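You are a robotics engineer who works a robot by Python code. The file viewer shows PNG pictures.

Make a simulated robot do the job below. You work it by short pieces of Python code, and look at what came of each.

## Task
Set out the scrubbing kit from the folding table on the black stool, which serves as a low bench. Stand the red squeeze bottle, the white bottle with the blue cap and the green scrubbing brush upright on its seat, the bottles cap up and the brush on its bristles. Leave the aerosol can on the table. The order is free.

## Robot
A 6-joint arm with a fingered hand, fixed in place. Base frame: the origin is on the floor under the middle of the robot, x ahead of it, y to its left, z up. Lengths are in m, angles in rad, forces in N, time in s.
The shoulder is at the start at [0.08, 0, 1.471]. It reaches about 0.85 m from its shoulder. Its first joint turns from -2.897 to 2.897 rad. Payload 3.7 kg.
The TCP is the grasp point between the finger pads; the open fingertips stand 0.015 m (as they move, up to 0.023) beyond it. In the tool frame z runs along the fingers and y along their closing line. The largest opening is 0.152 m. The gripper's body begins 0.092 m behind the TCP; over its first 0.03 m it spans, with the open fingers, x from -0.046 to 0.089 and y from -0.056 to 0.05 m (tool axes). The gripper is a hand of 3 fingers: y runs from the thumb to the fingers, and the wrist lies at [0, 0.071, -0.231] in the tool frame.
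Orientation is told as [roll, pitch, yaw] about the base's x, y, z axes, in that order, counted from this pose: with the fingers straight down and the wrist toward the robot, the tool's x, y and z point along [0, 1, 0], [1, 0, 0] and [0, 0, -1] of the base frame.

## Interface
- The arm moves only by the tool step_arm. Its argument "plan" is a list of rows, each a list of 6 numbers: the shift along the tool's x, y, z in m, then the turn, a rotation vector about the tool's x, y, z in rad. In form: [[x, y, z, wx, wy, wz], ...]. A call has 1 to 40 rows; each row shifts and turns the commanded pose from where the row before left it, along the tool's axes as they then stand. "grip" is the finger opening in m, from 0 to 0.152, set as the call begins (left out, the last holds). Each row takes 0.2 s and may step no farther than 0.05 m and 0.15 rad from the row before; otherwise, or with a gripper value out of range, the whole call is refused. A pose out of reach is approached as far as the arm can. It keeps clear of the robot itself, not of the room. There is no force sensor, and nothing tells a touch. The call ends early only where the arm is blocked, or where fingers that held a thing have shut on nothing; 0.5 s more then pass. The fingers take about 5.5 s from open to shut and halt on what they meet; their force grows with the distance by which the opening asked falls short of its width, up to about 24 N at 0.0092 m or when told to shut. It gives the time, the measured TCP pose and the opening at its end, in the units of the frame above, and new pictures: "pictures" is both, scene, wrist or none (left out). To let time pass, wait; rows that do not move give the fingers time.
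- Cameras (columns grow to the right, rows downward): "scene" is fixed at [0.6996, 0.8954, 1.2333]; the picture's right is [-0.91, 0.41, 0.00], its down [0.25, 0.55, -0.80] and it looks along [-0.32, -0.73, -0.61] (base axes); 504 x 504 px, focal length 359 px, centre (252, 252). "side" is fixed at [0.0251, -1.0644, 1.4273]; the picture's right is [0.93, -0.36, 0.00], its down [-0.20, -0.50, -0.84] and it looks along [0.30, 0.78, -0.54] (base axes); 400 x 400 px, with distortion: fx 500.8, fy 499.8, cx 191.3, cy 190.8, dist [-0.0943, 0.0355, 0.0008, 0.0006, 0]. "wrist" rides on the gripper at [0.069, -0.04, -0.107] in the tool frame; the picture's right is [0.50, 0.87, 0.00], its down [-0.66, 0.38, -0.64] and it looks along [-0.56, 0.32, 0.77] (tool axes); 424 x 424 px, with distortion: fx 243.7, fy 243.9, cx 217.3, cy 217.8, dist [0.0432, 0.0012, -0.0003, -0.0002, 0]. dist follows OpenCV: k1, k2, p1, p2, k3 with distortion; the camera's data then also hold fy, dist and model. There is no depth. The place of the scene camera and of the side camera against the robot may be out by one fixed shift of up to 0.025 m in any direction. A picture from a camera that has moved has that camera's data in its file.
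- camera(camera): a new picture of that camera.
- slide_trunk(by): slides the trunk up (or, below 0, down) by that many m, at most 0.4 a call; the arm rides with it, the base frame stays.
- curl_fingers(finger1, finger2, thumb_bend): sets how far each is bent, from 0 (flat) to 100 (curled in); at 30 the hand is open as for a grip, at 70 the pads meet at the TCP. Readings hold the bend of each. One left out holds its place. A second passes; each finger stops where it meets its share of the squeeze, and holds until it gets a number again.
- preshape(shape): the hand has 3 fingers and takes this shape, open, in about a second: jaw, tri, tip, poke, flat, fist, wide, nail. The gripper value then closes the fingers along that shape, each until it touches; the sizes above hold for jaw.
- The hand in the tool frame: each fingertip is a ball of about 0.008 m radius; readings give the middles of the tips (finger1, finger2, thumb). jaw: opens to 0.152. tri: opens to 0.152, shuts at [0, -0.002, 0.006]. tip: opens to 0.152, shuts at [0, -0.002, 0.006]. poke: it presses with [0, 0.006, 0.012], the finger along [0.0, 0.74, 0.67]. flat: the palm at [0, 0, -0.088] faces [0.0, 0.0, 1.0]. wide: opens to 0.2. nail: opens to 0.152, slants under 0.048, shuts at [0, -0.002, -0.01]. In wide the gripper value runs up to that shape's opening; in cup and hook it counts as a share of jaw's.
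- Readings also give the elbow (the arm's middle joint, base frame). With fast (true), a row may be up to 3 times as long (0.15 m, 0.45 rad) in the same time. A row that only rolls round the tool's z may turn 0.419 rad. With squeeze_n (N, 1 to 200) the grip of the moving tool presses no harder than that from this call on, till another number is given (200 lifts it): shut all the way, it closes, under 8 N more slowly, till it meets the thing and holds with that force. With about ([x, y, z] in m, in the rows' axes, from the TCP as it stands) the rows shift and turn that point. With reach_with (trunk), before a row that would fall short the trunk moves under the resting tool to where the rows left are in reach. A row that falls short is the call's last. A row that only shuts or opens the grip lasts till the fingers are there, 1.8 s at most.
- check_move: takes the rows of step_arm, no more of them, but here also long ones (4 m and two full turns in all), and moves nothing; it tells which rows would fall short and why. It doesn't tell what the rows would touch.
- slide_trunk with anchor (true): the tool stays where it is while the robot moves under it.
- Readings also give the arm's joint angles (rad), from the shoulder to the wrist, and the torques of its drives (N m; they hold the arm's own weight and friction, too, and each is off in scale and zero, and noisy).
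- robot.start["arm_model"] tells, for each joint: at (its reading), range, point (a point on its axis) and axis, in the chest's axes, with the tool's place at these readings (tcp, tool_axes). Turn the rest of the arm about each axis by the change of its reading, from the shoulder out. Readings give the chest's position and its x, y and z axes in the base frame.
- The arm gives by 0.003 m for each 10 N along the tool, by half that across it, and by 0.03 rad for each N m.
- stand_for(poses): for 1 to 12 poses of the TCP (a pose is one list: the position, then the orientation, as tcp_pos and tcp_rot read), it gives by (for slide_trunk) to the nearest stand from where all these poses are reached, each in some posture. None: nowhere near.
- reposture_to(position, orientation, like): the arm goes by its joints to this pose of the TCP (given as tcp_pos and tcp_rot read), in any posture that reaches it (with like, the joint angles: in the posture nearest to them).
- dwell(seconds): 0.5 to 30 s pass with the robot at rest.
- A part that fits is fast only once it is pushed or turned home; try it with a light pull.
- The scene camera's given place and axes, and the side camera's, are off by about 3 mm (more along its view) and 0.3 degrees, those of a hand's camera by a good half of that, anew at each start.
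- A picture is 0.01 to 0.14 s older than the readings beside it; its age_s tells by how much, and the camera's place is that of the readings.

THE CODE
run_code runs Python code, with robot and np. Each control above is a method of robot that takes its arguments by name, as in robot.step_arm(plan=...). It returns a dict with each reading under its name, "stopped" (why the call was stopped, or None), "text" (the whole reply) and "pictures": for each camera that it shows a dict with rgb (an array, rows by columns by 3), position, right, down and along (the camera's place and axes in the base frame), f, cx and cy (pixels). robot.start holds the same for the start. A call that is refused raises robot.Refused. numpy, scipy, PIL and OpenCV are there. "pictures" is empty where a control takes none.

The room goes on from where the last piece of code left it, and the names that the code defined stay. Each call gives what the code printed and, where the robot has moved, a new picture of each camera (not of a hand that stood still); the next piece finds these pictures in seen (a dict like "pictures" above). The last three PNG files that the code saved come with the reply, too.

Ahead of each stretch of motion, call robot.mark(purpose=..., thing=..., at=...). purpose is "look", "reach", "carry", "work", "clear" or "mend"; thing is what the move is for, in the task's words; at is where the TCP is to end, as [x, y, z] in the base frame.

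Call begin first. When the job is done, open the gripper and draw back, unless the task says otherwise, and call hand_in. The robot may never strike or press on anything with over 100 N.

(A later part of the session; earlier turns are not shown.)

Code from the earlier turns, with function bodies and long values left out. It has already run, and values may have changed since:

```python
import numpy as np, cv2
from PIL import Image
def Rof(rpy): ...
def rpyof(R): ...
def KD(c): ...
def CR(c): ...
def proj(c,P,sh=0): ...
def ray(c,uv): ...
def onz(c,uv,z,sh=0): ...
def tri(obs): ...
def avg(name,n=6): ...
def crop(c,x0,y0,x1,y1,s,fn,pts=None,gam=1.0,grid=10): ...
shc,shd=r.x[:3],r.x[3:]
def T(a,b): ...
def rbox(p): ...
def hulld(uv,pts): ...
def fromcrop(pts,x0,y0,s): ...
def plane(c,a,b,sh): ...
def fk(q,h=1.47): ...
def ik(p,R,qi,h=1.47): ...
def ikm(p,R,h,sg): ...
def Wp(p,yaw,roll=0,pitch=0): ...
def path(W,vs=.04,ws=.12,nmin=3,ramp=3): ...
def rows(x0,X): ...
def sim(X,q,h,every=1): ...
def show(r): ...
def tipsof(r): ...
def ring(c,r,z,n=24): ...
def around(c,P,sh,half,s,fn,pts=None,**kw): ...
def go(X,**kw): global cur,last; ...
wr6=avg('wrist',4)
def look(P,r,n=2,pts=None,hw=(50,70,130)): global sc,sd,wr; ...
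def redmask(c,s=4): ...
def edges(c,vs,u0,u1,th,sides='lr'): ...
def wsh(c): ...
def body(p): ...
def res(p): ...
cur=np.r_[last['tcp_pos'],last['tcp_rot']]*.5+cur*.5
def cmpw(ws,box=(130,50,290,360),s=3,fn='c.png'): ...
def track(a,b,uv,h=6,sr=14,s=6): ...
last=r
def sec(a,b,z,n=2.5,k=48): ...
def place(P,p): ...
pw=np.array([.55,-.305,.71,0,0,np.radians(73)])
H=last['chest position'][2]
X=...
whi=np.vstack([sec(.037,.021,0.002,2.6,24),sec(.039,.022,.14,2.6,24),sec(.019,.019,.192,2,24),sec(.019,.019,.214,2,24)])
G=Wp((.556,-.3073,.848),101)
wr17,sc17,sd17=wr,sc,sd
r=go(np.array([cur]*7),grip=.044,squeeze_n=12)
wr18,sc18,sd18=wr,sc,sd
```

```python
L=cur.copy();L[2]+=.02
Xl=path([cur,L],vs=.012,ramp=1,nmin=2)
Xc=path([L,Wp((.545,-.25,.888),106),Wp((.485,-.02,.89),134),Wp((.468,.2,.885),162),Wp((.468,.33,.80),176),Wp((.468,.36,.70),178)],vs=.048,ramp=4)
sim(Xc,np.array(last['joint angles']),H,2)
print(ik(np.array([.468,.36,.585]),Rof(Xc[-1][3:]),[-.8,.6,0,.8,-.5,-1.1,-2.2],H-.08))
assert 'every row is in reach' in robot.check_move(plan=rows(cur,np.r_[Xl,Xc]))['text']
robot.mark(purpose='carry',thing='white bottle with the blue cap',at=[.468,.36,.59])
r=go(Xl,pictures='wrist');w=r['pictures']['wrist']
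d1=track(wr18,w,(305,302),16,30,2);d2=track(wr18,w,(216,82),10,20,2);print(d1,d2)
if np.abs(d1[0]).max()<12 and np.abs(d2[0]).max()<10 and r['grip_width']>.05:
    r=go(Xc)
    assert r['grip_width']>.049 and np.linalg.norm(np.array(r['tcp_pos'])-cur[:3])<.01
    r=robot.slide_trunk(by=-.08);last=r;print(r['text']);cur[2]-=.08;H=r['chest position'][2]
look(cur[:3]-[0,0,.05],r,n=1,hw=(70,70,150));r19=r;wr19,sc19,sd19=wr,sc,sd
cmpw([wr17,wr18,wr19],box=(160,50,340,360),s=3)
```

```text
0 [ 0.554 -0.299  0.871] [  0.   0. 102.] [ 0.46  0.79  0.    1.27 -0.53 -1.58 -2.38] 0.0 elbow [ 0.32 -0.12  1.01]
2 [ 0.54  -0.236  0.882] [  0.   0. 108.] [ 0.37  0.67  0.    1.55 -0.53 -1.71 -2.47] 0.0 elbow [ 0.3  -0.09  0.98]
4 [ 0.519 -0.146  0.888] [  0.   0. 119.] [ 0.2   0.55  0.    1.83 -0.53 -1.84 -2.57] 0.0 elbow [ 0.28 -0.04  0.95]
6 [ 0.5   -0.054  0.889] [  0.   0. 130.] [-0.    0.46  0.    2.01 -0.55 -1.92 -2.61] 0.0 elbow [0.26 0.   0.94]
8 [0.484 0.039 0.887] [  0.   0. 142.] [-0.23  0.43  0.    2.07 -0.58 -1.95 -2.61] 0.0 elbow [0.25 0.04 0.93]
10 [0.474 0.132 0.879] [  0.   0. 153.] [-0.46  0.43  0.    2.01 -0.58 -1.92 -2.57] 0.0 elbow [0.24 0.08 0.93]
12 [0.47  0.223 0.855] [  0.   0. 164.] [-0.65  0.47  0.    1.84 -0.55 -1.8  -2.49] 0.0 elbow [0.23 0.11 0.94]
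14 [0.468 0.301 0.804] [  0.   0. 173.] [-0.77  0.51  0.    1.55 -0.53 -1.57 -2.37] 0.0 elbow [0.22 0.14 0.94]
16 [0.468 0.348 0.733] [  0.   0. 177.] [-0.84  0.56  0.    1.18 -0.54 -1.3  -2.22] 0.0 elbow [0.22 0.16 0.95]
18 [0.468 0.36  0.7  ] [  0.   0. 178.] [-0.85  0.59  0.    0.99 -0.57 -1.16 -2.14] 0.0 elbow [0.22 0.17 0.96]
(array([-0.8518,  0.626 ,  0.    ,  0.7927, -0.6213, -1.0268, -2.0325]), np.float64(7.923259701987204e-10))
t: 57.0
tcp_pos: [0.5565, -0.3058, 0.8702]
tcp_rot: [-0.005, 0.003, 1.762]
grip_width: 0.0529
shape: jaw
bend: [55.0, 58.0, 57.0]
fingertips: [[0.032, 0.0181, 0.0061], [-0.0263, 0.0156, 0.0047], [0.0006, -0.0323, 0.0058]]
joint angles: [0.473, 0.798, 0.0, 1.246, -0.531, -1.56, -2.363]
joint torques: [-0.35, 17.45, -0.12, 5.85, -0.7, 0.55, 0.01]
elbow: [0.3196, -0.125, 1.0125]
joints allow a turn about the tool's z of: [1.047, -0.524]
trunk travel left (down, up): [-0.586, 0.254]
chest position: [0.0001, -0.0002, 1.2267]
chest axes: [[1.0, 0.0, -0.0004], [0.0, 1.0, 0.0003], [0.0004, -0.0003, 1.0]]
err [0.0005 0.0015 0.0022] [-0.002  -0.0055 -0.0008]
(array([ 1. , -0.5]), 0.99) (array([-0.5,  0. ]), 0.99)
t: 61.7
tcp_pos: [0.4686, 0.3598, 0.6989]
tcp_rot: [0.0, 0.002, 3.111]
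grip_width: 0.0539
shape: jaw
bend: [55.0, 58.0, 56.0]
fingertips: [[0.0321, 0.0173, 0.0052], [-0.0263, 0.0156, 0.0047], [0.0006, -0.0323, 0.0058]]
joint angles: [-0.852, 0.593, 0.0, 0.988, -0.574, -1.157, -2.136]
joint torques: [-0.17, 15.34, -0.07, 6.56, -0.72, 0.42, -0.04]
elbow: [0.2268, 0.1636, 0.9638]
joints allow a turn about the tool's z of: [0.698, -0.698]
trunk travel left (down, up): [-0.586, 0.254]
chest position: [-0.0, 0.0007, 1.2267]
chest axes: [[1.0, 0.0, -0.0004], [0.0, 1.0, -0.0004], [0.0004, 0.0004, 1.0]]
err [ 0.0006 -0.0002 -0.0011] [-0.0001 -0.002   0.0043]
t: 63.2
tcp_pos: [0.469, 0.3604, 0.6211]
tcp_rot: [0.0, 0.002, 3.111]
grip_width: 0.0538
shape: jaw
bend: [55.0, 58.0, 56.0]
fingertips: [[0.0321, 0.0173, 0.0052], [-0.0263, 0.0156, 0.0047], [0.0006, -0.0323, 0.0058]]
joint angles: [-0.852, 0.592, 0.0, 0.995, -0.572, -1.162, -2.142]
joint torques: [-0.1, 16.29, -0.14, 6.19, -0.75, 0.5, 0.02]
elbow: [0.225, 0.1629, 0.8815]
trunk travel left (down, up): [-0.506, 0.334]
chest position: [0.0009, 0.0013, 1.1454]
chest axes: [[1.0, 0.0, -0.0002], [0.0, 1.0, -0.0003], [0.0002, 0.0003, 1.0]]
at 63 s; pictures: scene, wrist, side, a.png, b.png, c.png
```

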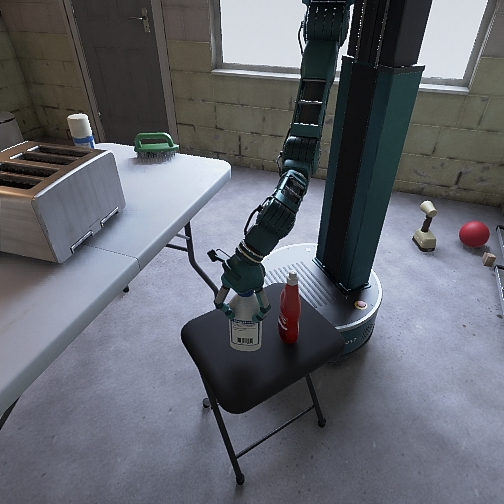

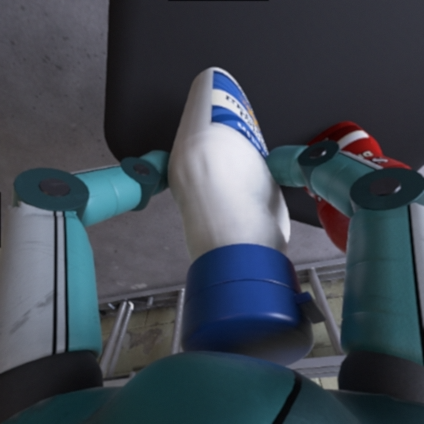

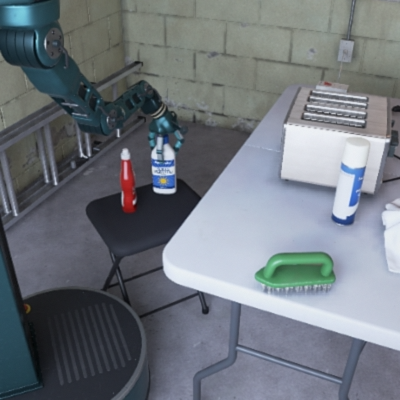

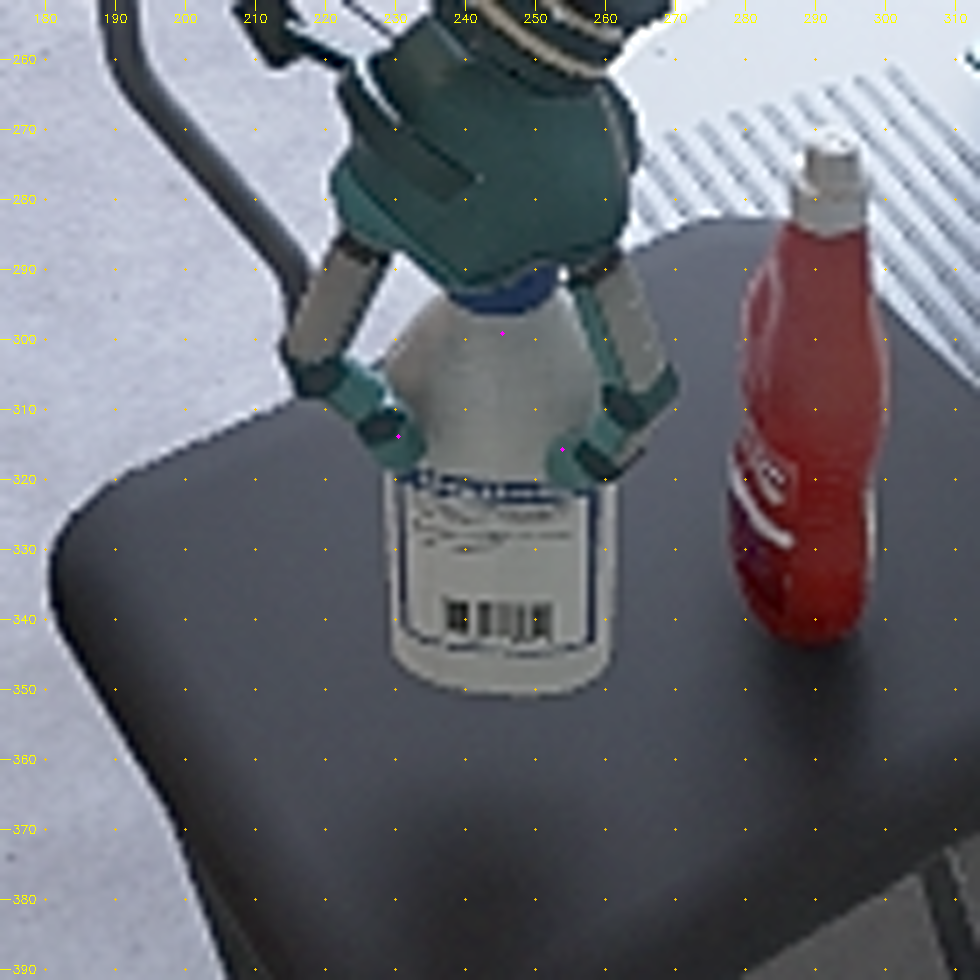

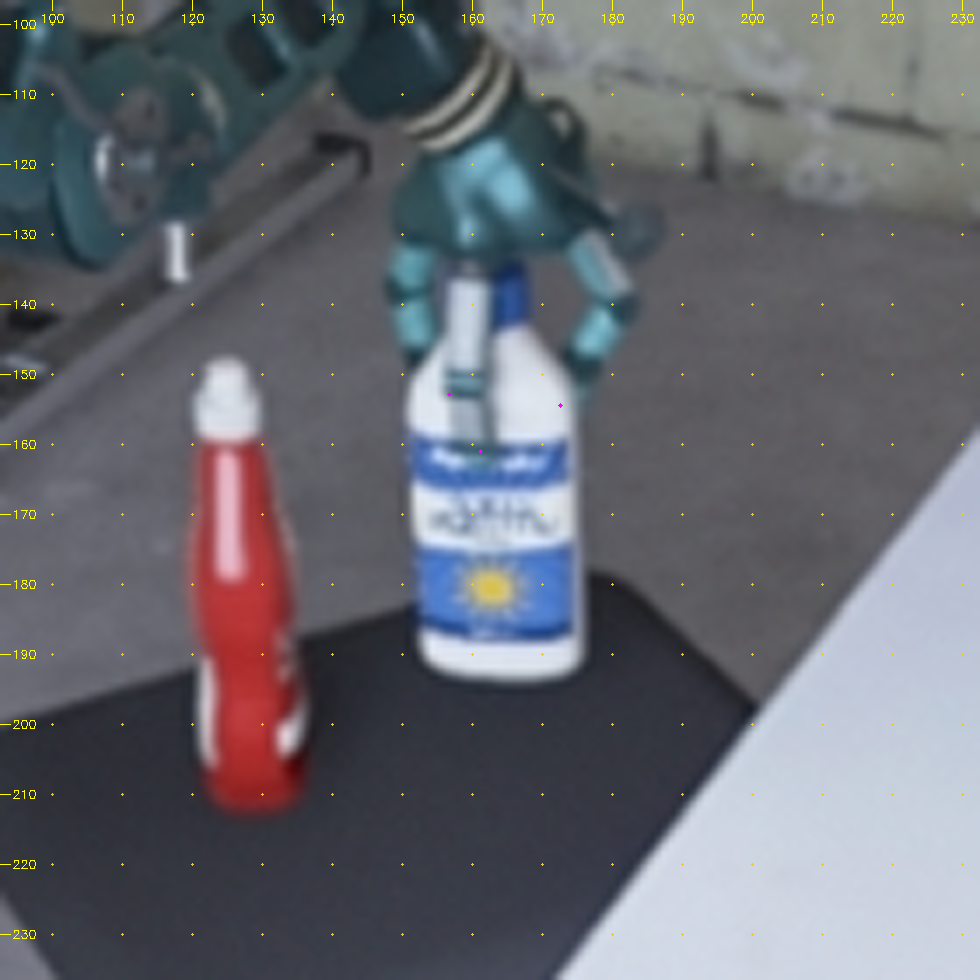

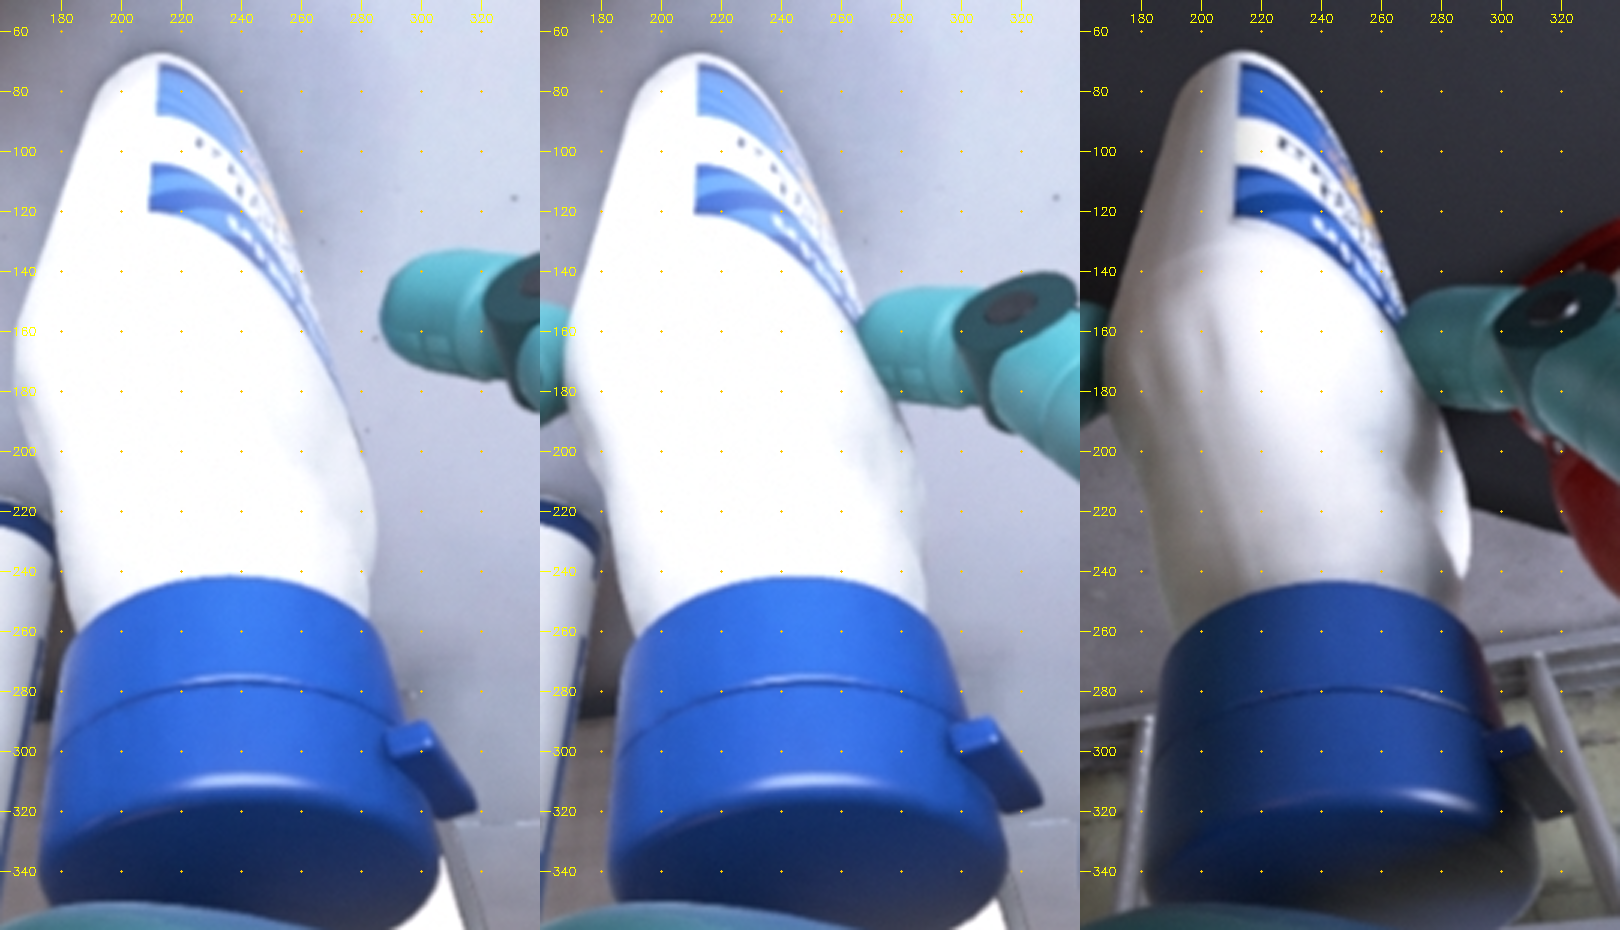

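```python
robot.mark(purpose='carry',thing='white bottle with the blue cap',at=[.468,.36,.588])
X=np.array([np.r_[cur[:2],z,cur[3:]] for z in (.616,.608,.601,.596,.593,.590,.588)])
r=go(X)
look(cur[:3]-[0,0,.07],r,n=1,hw=(60,55,150));r20=r;wr20,sc20,sd20=wr,sc,sd
cmpw([wr17,wr19,wr20],box=(160,50,340,360),s=3)
```

```text
t: 65.1
tcp_pos: [0.4684, 0.3618, 0.5893]
tcp_rot: [-0.002, 0.002, 3.111]
grip_width: 0.0535
shape: jaw
bend: [55.0, 58.0, 56.0]
fingertips: [[0.0321, 0.0173, 0.0052], [-0.0263, 0.0156, 0.0047], [0.0006, -0.0323, 0.0058]]
joint angles: [-0.85, 0.625, 0.0, 0.813, -0.614, -1.038, -2.047]
joint torques: [-0.45, 14.34, -0.14, 5.61, -0.48, 0.24, -0.01]
elbow: [0.229, 0.1699, 0.8893]
joints allow a turn about the tool's z of: [0.349, -0.698]
trunk travel left (down, up): [-0.506, 0.334]
chest position: [0.0008, 0.0011, 1.1454]
chest axes: [[1.0, 0.0, 0.0], [0.0, 1.0, 0.0], [0.0, 0.0, 1.0]]
err [0.0004 0.0018 0.0013] [ 0.0019 -0.0021  0.0043]
at 65 s; pictures: scene, wrist, side, a.png, b.png, c.png
```

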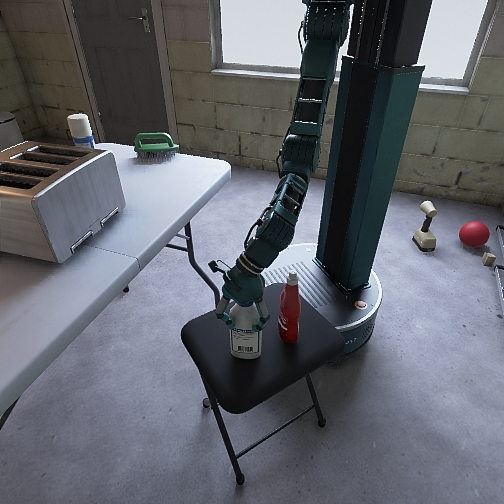

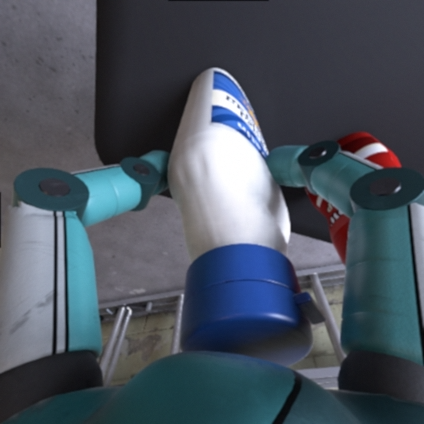

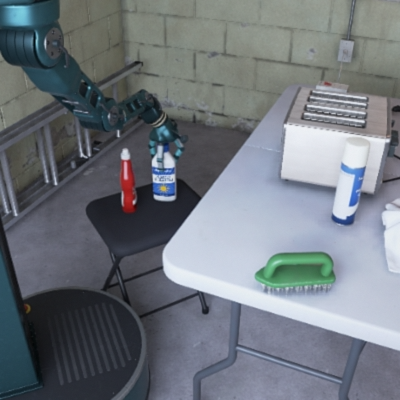

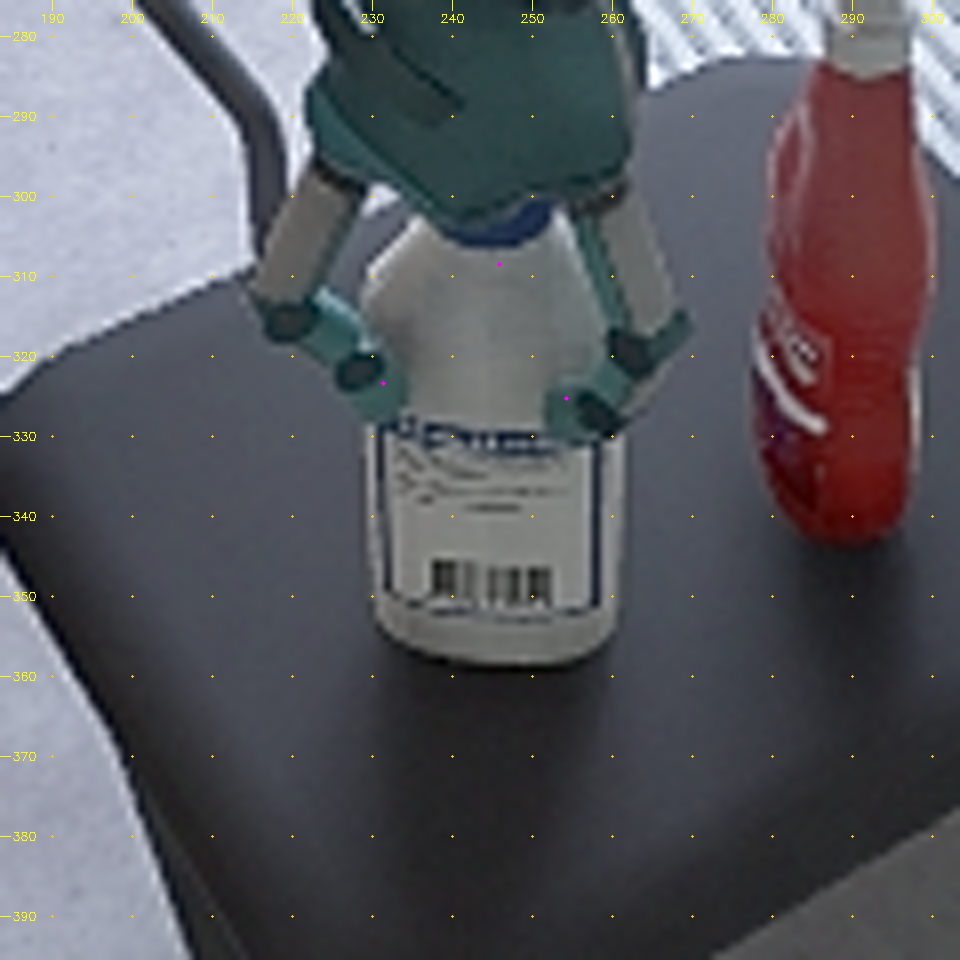

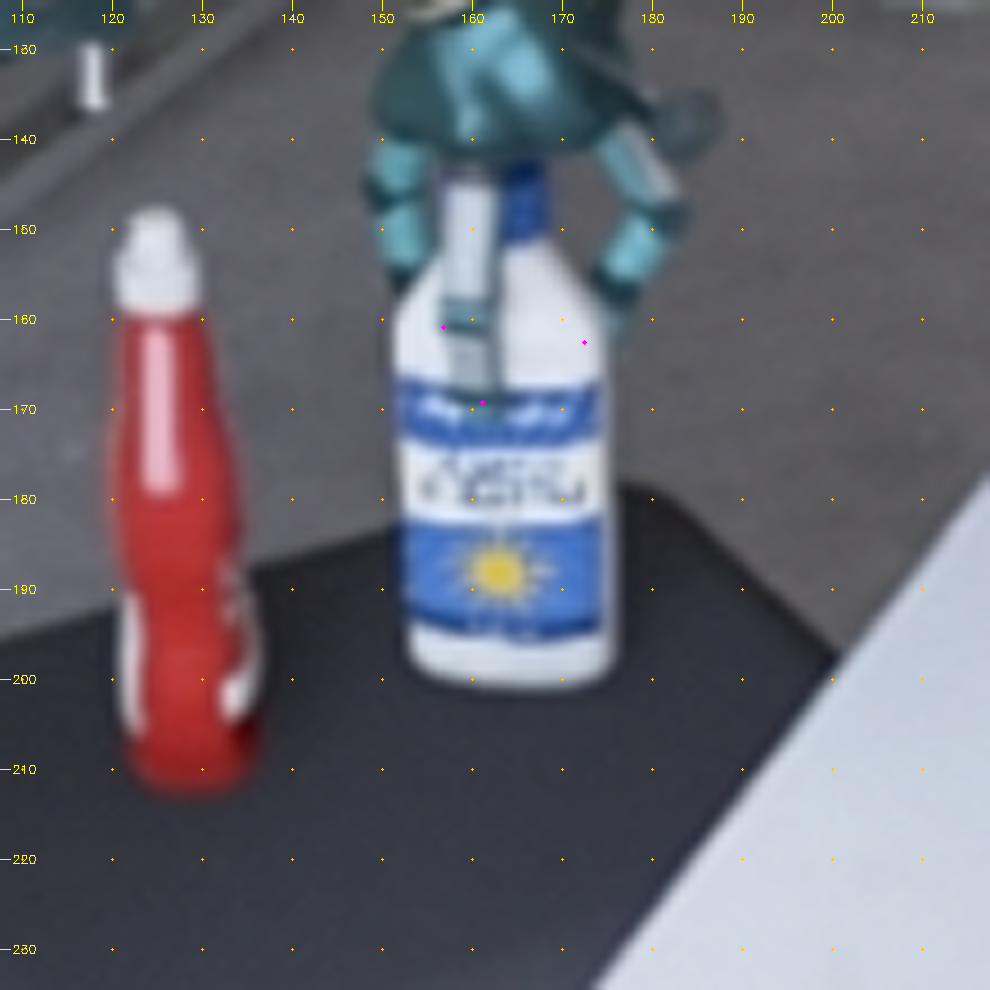

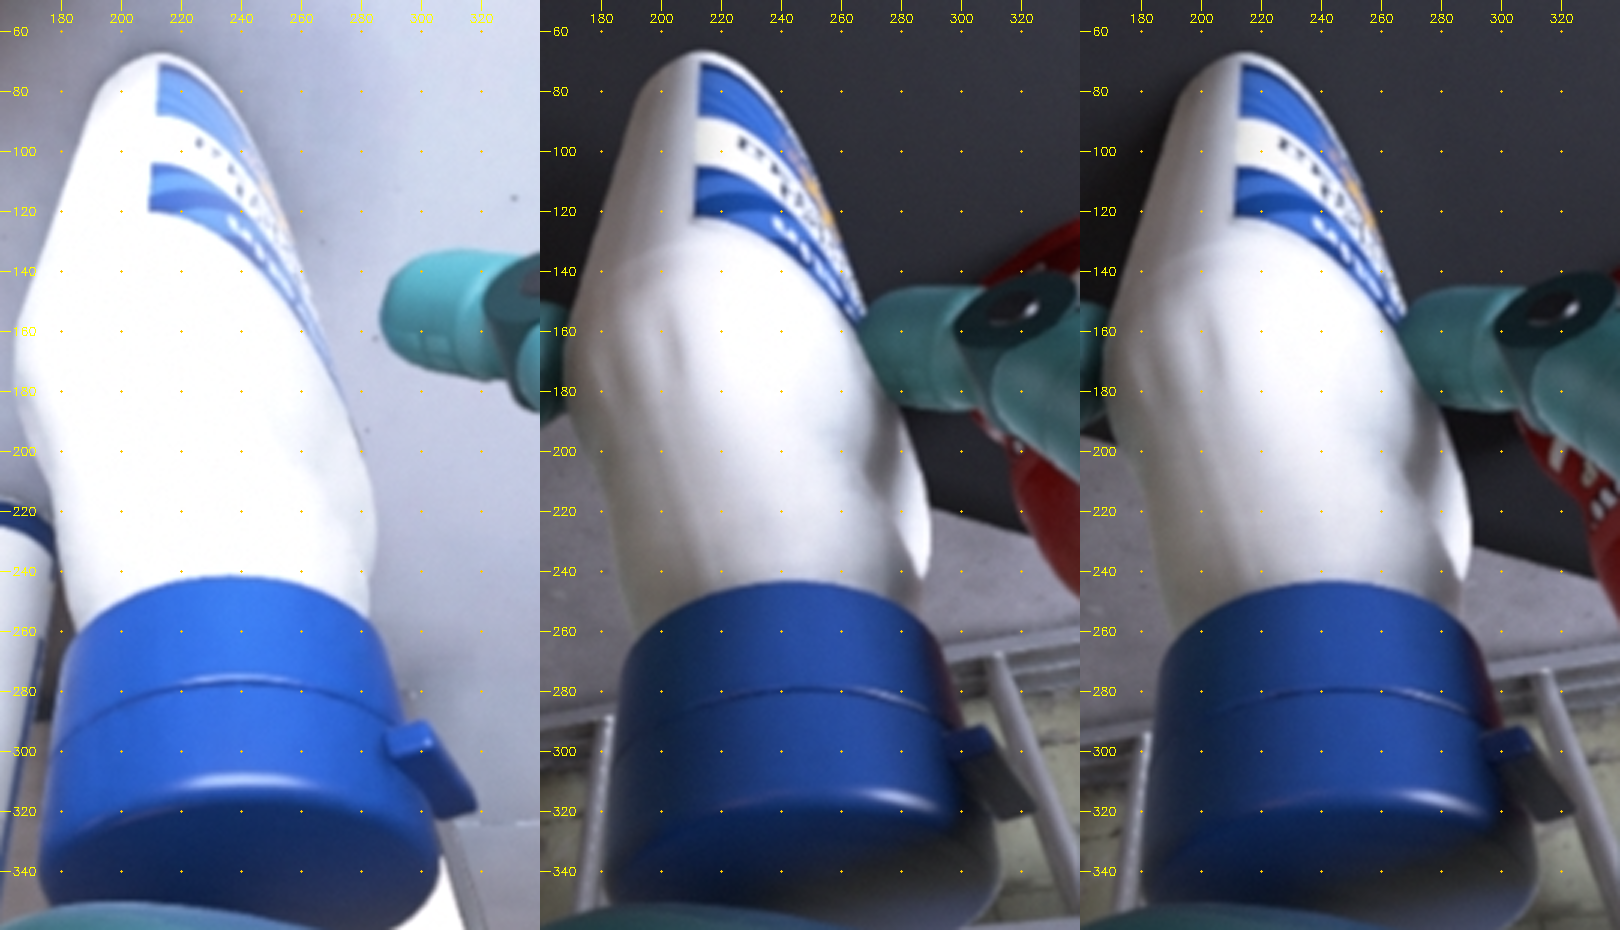

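```python
robot.mark(purpose='clear',thing='white bottle with the blue cap',at=list(cur[:3]))
r=go(np.array([cur]*3),grip=.082)
look(cur[:3]-[0,0,.07],r,n=3,hw=(60,55,150));r21=r;wr21,sc21,sd21=wr,sc,sd
cmpw([wr17,wr20,wr21],box=(160,50,340,360),s=3)
ub=np.array([np.cos(np.radians(-19.8)),np.sin(np.radians(-19.8)),0]);cb=np.array([.4948,-.4247,.784])
hl=np.array([cb+s*ub for s in np.arange(-.04,.041,.01)])
a=crop(sc21,125,122,190,168,11,None,proj(sc21,hl,shc));b=crop(sd21,248,240,338,303,8,None,proj(sd21,hl,shd))
Image.fromarray(np.hstack([a[:504],b[:504]])).save('a.png')
crop(wr6,0,80,130,210,7,'b.png',proj(wr6,hl,wsh(wr6)));
```

```text
t: 67.5
tcp_pos: [0.4697, 0.3606, 0.5869]
tcp_rot: [0.0, 0.001, 3.111]
grip_width: 0.0823
shape: jaw
bend: [48.0, 48.0, 48.0]
fingertips: [[0.0429, 0.0245, 0.0053], [-0.0433, 0.0248, 0.0063], [0.0007, -0.0488, 0.0056]]
joint angles: [-0.85, 0.625, 0.0, 0.805, -0.618, -1.031, -2.042]
joint torques: [-0.08, 13.91, -0.1, 5.57, -0.65, 0.33, 0.06]
elbow: [0.229, 0.1699, 0.8893]
joints allow a turn about the tool's z of: [0.349, -0.698]
trunk travel left (down, up): [-0.506, 0.334]
chest position: [0.0007, 0.0012, 1.1454]
chest axes: [[1.0, 0.0, 0.0], [0.0, 1.0, -0.0001], [0.0, 0.0001, 1.0]]
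err [ 0.0017  0.0006 -0.0011] [-0.     -0.001   0.0043]
at 68 s; pictures: scene, wrist, side, c.png, a.png, b.png
```

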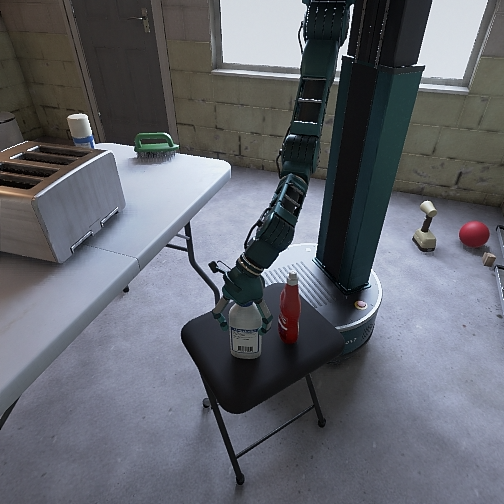

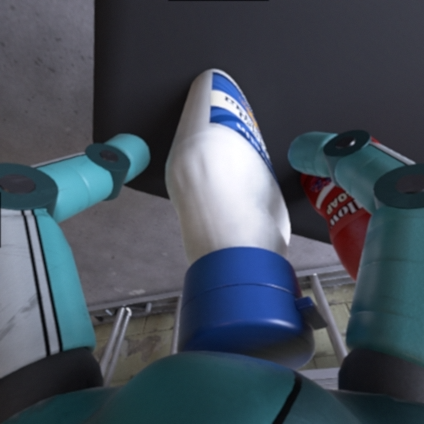

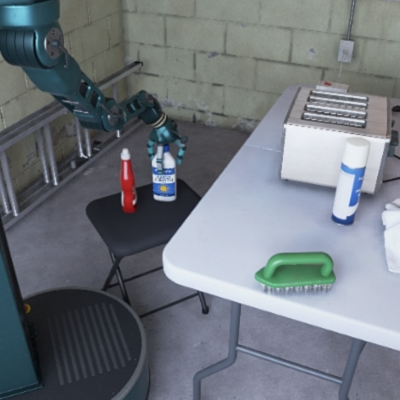

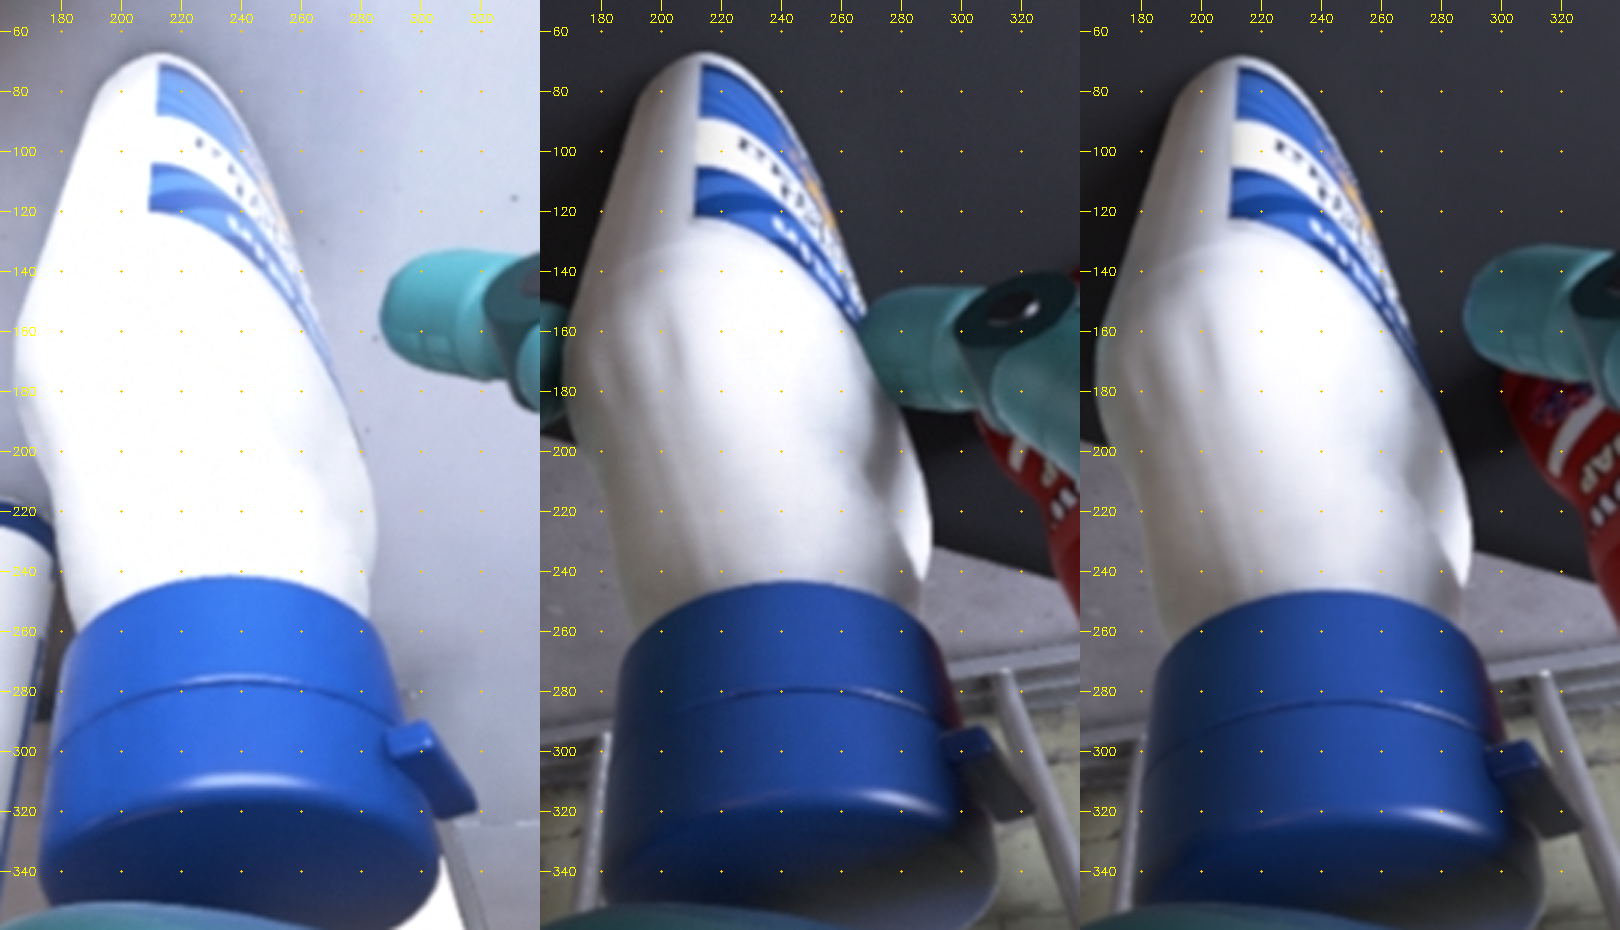

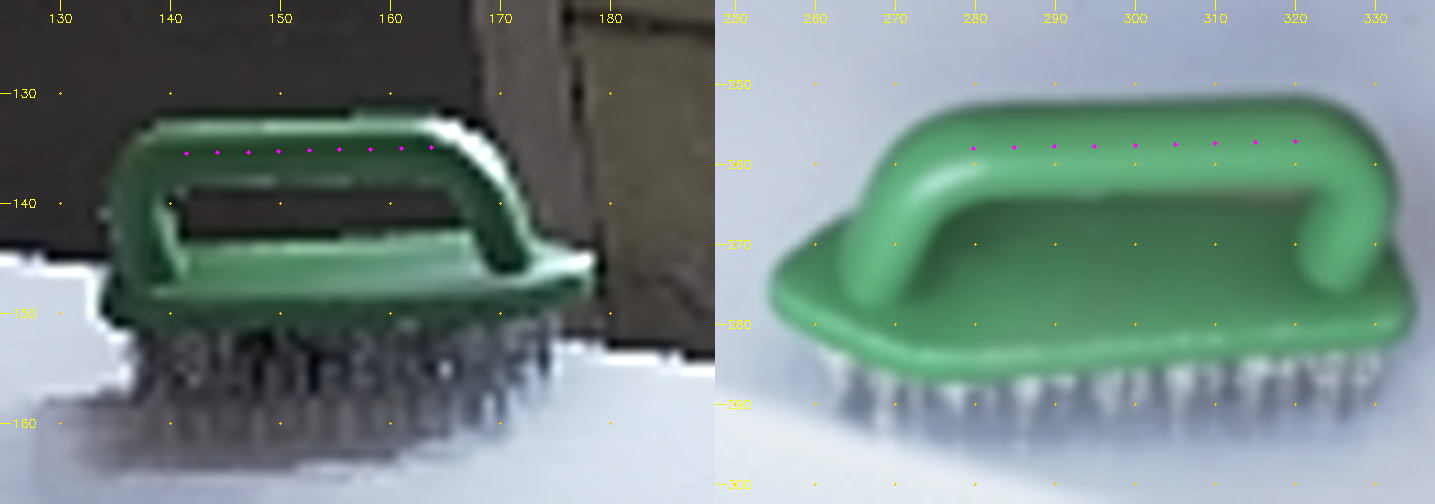

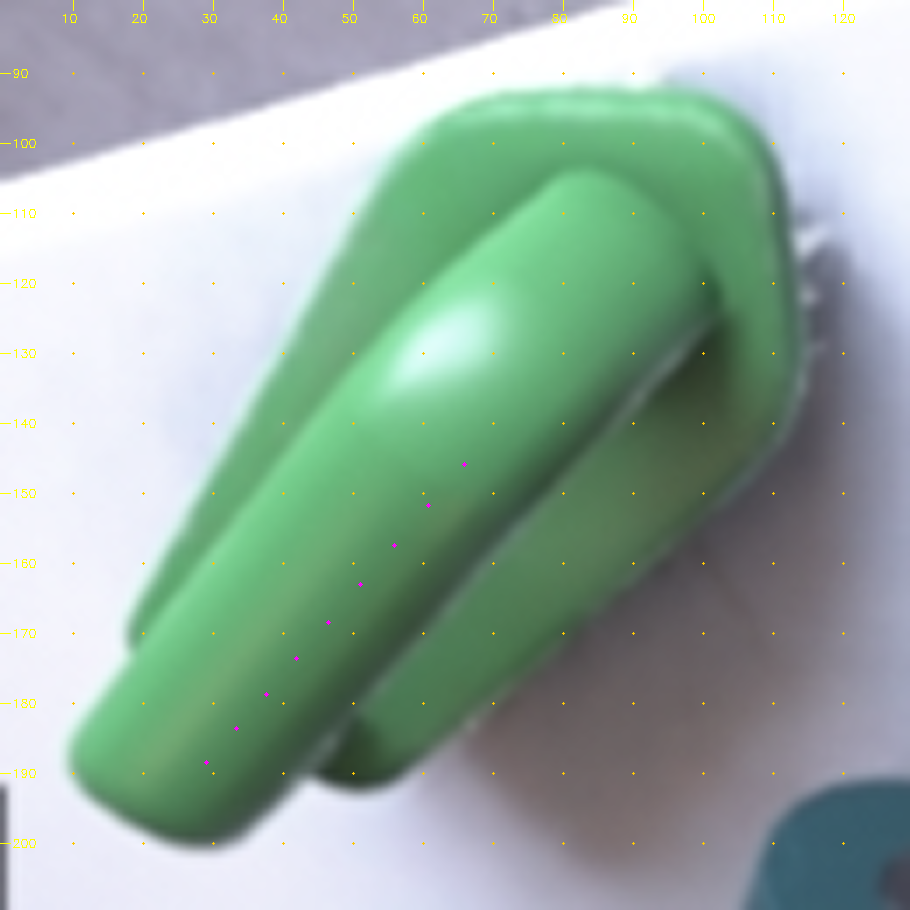

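```python
X=path([cur,Wp((.467,.359,.67),178),Wp((.466,.357,.725),178),Wp((.48,.31,.765),174),Wp((.51,.07,.795),147),Wp((.515,-.17,.825),116),Wp((.503,-.34,.845),84),Wp((.497,-.42,.832),70.2)],vs=.048,ws=.14)
sim(X,np.array(last['joint angles']),H);print(robot.check_move(plan=rows(cur,X))['text'])
print(ik(np.array([.497,-.42,.785]),Rof(X[-1][3:]),[.7,1,0,.8,-.6,-1.5,-2.0],H))
for p,y in [((.41,.24,.528),100),((.41,.24,.528),110),((.41,.24,.528),120),((.41,.24,.6),110),((.41,.24,.6),120),((.41,.24,.6),130),((.42,.2,.7),130),((.42,.2,.7),140),((.42,.2,.7),150)]:
    print(p,y,ikm(p,Rof([0,0,np.radians(y)]),H,-1))
```

```text
0 [0.468 0.36  0.6  ] [  0.   0. 178.] [-0.85  0.61  0.    0.89 -0.6  -1.09 -2.08] 0.0 elbow [0.23 0.17 0.88]
1 [0.467 0.359 0.633] [  0.   0. 178.] [-0.85  0.58  0.    1.06 -0.56 -1.21 -2.17] 0.0 elbow [0.22 0.16 0.88]
2 [0.467 0.357 0.679] [  0.   0. 178.] [-0.85  0.58  0.    1.24 -0.53 -1.36 -2.27] 0.0 elbow [0.22 0.16 0.88]
3 [0.469 0.347 0.724] [  0.   0. 177.] [-0.83  0.59  0.    1.39 -0.52 -1.5  -2.35] 0.0 elbow [0.23 0.16 0.88]
4 [0.477 0.311 0.753] [  0.   0. 174.] [-0.77  0.57  0.    1.54 -0.52 -1.62 -2.42] 0.0 elbow [0.23 0.15 0.88]
5 [0.484 0.267 0.766] [  0.   0. 169.] [-0.7   0.54  0.    1.67 -0.53 -1.7  -2.46] 0.0 elbow [0.24 0.13 0.87]
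6 [0.491 0.221 0.774] [  0.   0. 164.] [-0.61  0.5   0.    1.76 -0.53 -1.76 -2.49] 0.0 elbow [0.24 0.11 0.86]
7 [0.496 0.175 0.781] [  0.   0. 159.] [-0.52  0.48  0.    1.84 -0.54 -1.8  -2.52] 0.0 elbow [0.24 0.09 0.86]
8 [0.501 0.128 0.788] [  0.   0. 153.] [-0.42  0.46  0.    1.9  -0.54 -1.84 -2.54] 0.0 elbow [0.25 0.08 0.86]
9 [0.505 0.082 0.794] [  0.   0. 148.] [-0.32  0.46  0.    1.95 -0.54 -1.86 -2.57] 0.0 elbow [0.25 0.06 0.85]
10 [0.508 0.035 0.799] [  0.   0. 142.] [-0.21  0.46  0.    1.97 -0.54 -1.88 -2.59] 0.0 elbow [0.26 0.04 0.86]
11 [ 0.51  -0.012  0.805] [  0.   0. 136.] [-0.1   0.47  0.    1.97 -0.54 -1.9  -2.6 ] 0.0 elbow [0.27 0.02 0.86]
12 [ 0.512 -0.058  0.811] [  0.   0. 130.] [ 0.01  0.49  0.    1.96 -0.54 -1.9  -2.61] 0.0 elbow [ 0.27 -0.    0.86]
13 [ 0.512 -0.105  0.817] [  0.   0. 123.] [ 0.12  0.53  0.    1.92 -0.55 -1.9  -2.6 ] 0.0 elbow [ 0.28 -0.02  0.87]
14 [ 0.512 -0.152  0.822] [  0.   0. 116.] [ 0.22  0.57  0.    1.87 -0.56 -1.9  -2.58] 0.0 elbow [ 0.29 -0.05  0.88]
15 [ 0.51  -0.198  0.828] [  0.   0. 109.] [ 0.31  0.62  0.    1.79 -0.57 -1.89 -2.54] 0.0 elbow [ 0.3  -0.07  0.89]
16 [ 0.508 -0.245  0.833] [  0.   0. 101.] [ 0.4   0.68  0.    1.68 -0.59 -1.87 -2.49] 0.0 elbow [ 0.3  -0.09  0.9 ]
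17 [ 0.506 -0.29   0.837] [ 0.  0. 93.] [ 0.48  0.75  0.    1.56 -0.61 -1.84 -2.42] 0.0 elbow [ 0.31 -0.12  0.92]
18 [ 0.503 -0.334  0.838] [ 0.  0. 85.] [ 0.55  0.82  0.    1.4  -0.63 -1.8  -2.32] 0.0 elbow [ 0.31 -0.14  0.94]
19 [ 0.5   -0.377  0.837] [ 0.  0. 78.] [ 0.62  0.91  0.    1.2  -0.64 -1.75 -2.21] 0.0 elbow [ 0.32 -0.17  0.96]
20 [ 0.498 -0.408  0.834] [ 0.  0. 72.] [ 0.66  0.99  0.    1.02 -0.65 -1.69 -2.11] 0.0 elbow [ 0.32 -0.19  0.99]
21 [ 0.497 -0.42   0.832] [ 0.  0. 70.] [ 0.68  1.02  0.    0.93 -0.66 -1.66 -2.06] 0.0 elbow [ 0.32 -0.19  1.  ]
every row is in reach
fingertips at the last pose, as now bent (base frame): [[0.465, -0.382, 0.825], [0.546, -0.411, 0.826], [0.481, -0.466, 0.826]]
(array([ 0.6756,  0.9798,  0.    ,  0.8428, -0.6536, -1.5598, -1.9829]), np.float64(2.9740905164474507e-12))
(0.41, 0.24, 0.528) 100 (array([-0.7726,  0.5348,  0.    ,  0.735 , -0.5644, -1.6896, -0.9188]), np.float64(2.0501860564120587e-08))
(0.41, 0.24, 0.528) 110 (array([-0.7865,  0.48  ,  0.    ,  0.8344, -0.6231, -1.6399, -1.0723]), np.float64(1.1724812880283766e-10))
(0.41, 0.24, 0.528) 120 (array([-0.7965,  0.4277,  0.    ,  0.9251, -0.6674, -1.5743, -1.2232]), np.float64(3.152700285494179e-13))
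(0.41, 0.24, 0.6) 110 (array([-0.7865,  0.4141,  0.    ,  1.2274, -0.6634, -1.9026, -1.272 ]), np.float64(4.680696053548854e-10))
(0.41, 0.24, 0.6) 120 (array([-0.7965,  0.3747,  0.    ,  1.2913, -0.6924, -1.8186, -1.4212]), np.float64(7.178731865892262e-10))
(0.41, 0.24, 0.6) 130 (array([-0.8021,  0.3348,  0.    ,  1.354 , -0.7039, -1.7278, -1.5675]), np.float64(1.4917834185979373e-08))
(0.42, 0.2, 0.7) 130 (array([-0.712 ,  0.3289,  0.    ,  1.7507, -0.7684, -1.9616, -1.9056]), np.float64(4.462114680143555e-11))
(0.42, 0.2, 0.7) 140 (array([-0.7096,  0.2956,  0.    ,  1.8027, -0.7259, -1.8707, -2.0388]), np.float64(9.952868456953385e-10))
(0.42, 0.2, 0.7) 150 (array([-0.7012,  0.2637,  0.    ,  1.8515, -0.6667, -1.7826, -2.1746]), np.float64(7.192513101367282e-10))
at 68 s; pictures: scene, wrist, side
```

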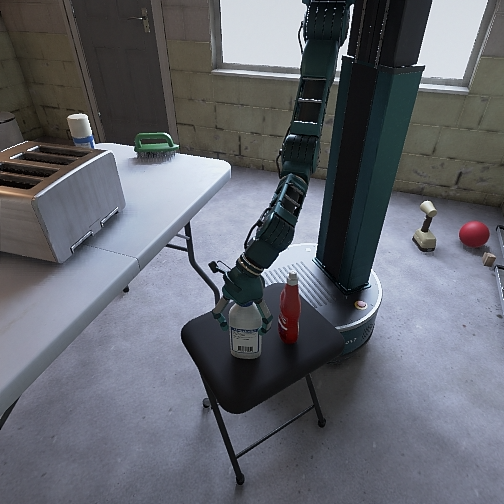

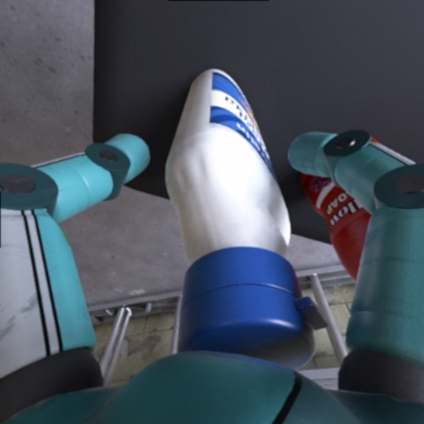

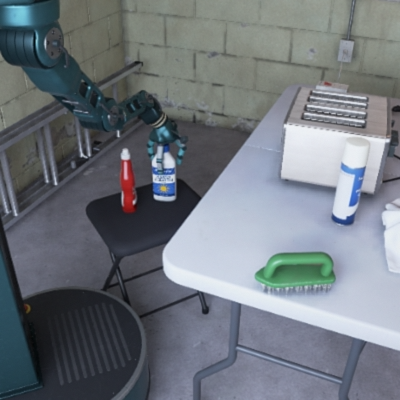

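```python
robot.mark(purpose='reach',thing='green scrubbing brush',at=[.497,-.42,.832])
r=go(X)
look(cb,r,n=2,pts=hl,hw=(40,60,150));r22=r;wr22,sc22,sd22=wr,sc,sd
around(wr,cb,0,140,4,'c.png',np.r_[tipsof(r),hl]-wsh(wr),grid=20);
```

```text
t: 72.5
tcp_pos: [0.4971, -0.4191, 0.8301]
tcp_rot: [-0.002, -0.003, 1.225]
grip_width: 0.0823
shape: jaw
bend: [48.0, 48.0, 48.0]
fingertips: [[0.0429, 0.0245, 0.0053], [-0.0433, 0.0248, 0.0063], [0.0007, -0.0488, 0.0056]]
joint angles: [0.675, 1.016, 0.0, 0.942, -0.653, -1.665, -2.063]
joint torques: [-0.12, 17.67, -0.1, 5.18, -0.56, 0.32, 0.03]
elbow: [0.3231, -0.1943, 0.9945]
joints allow a turn about the tool's z of: [0.524, -0.873]
trunk travel left (down, up): [-0.506, 0.334]
chest position: [0.0007, 0.0009, 1.1454]
chest axes: [[1.0, 0.0, 0.0], [0.0, 1.0, 0.0001], [0.0, -0.0001, 1.0]]
err [ 0.0001  0.0009 -0.0019] [ 0.0021 -0.0029 -0.0002]
at 72 s; pictures: scene, wrist, side, a.png, b.png, c.png
```

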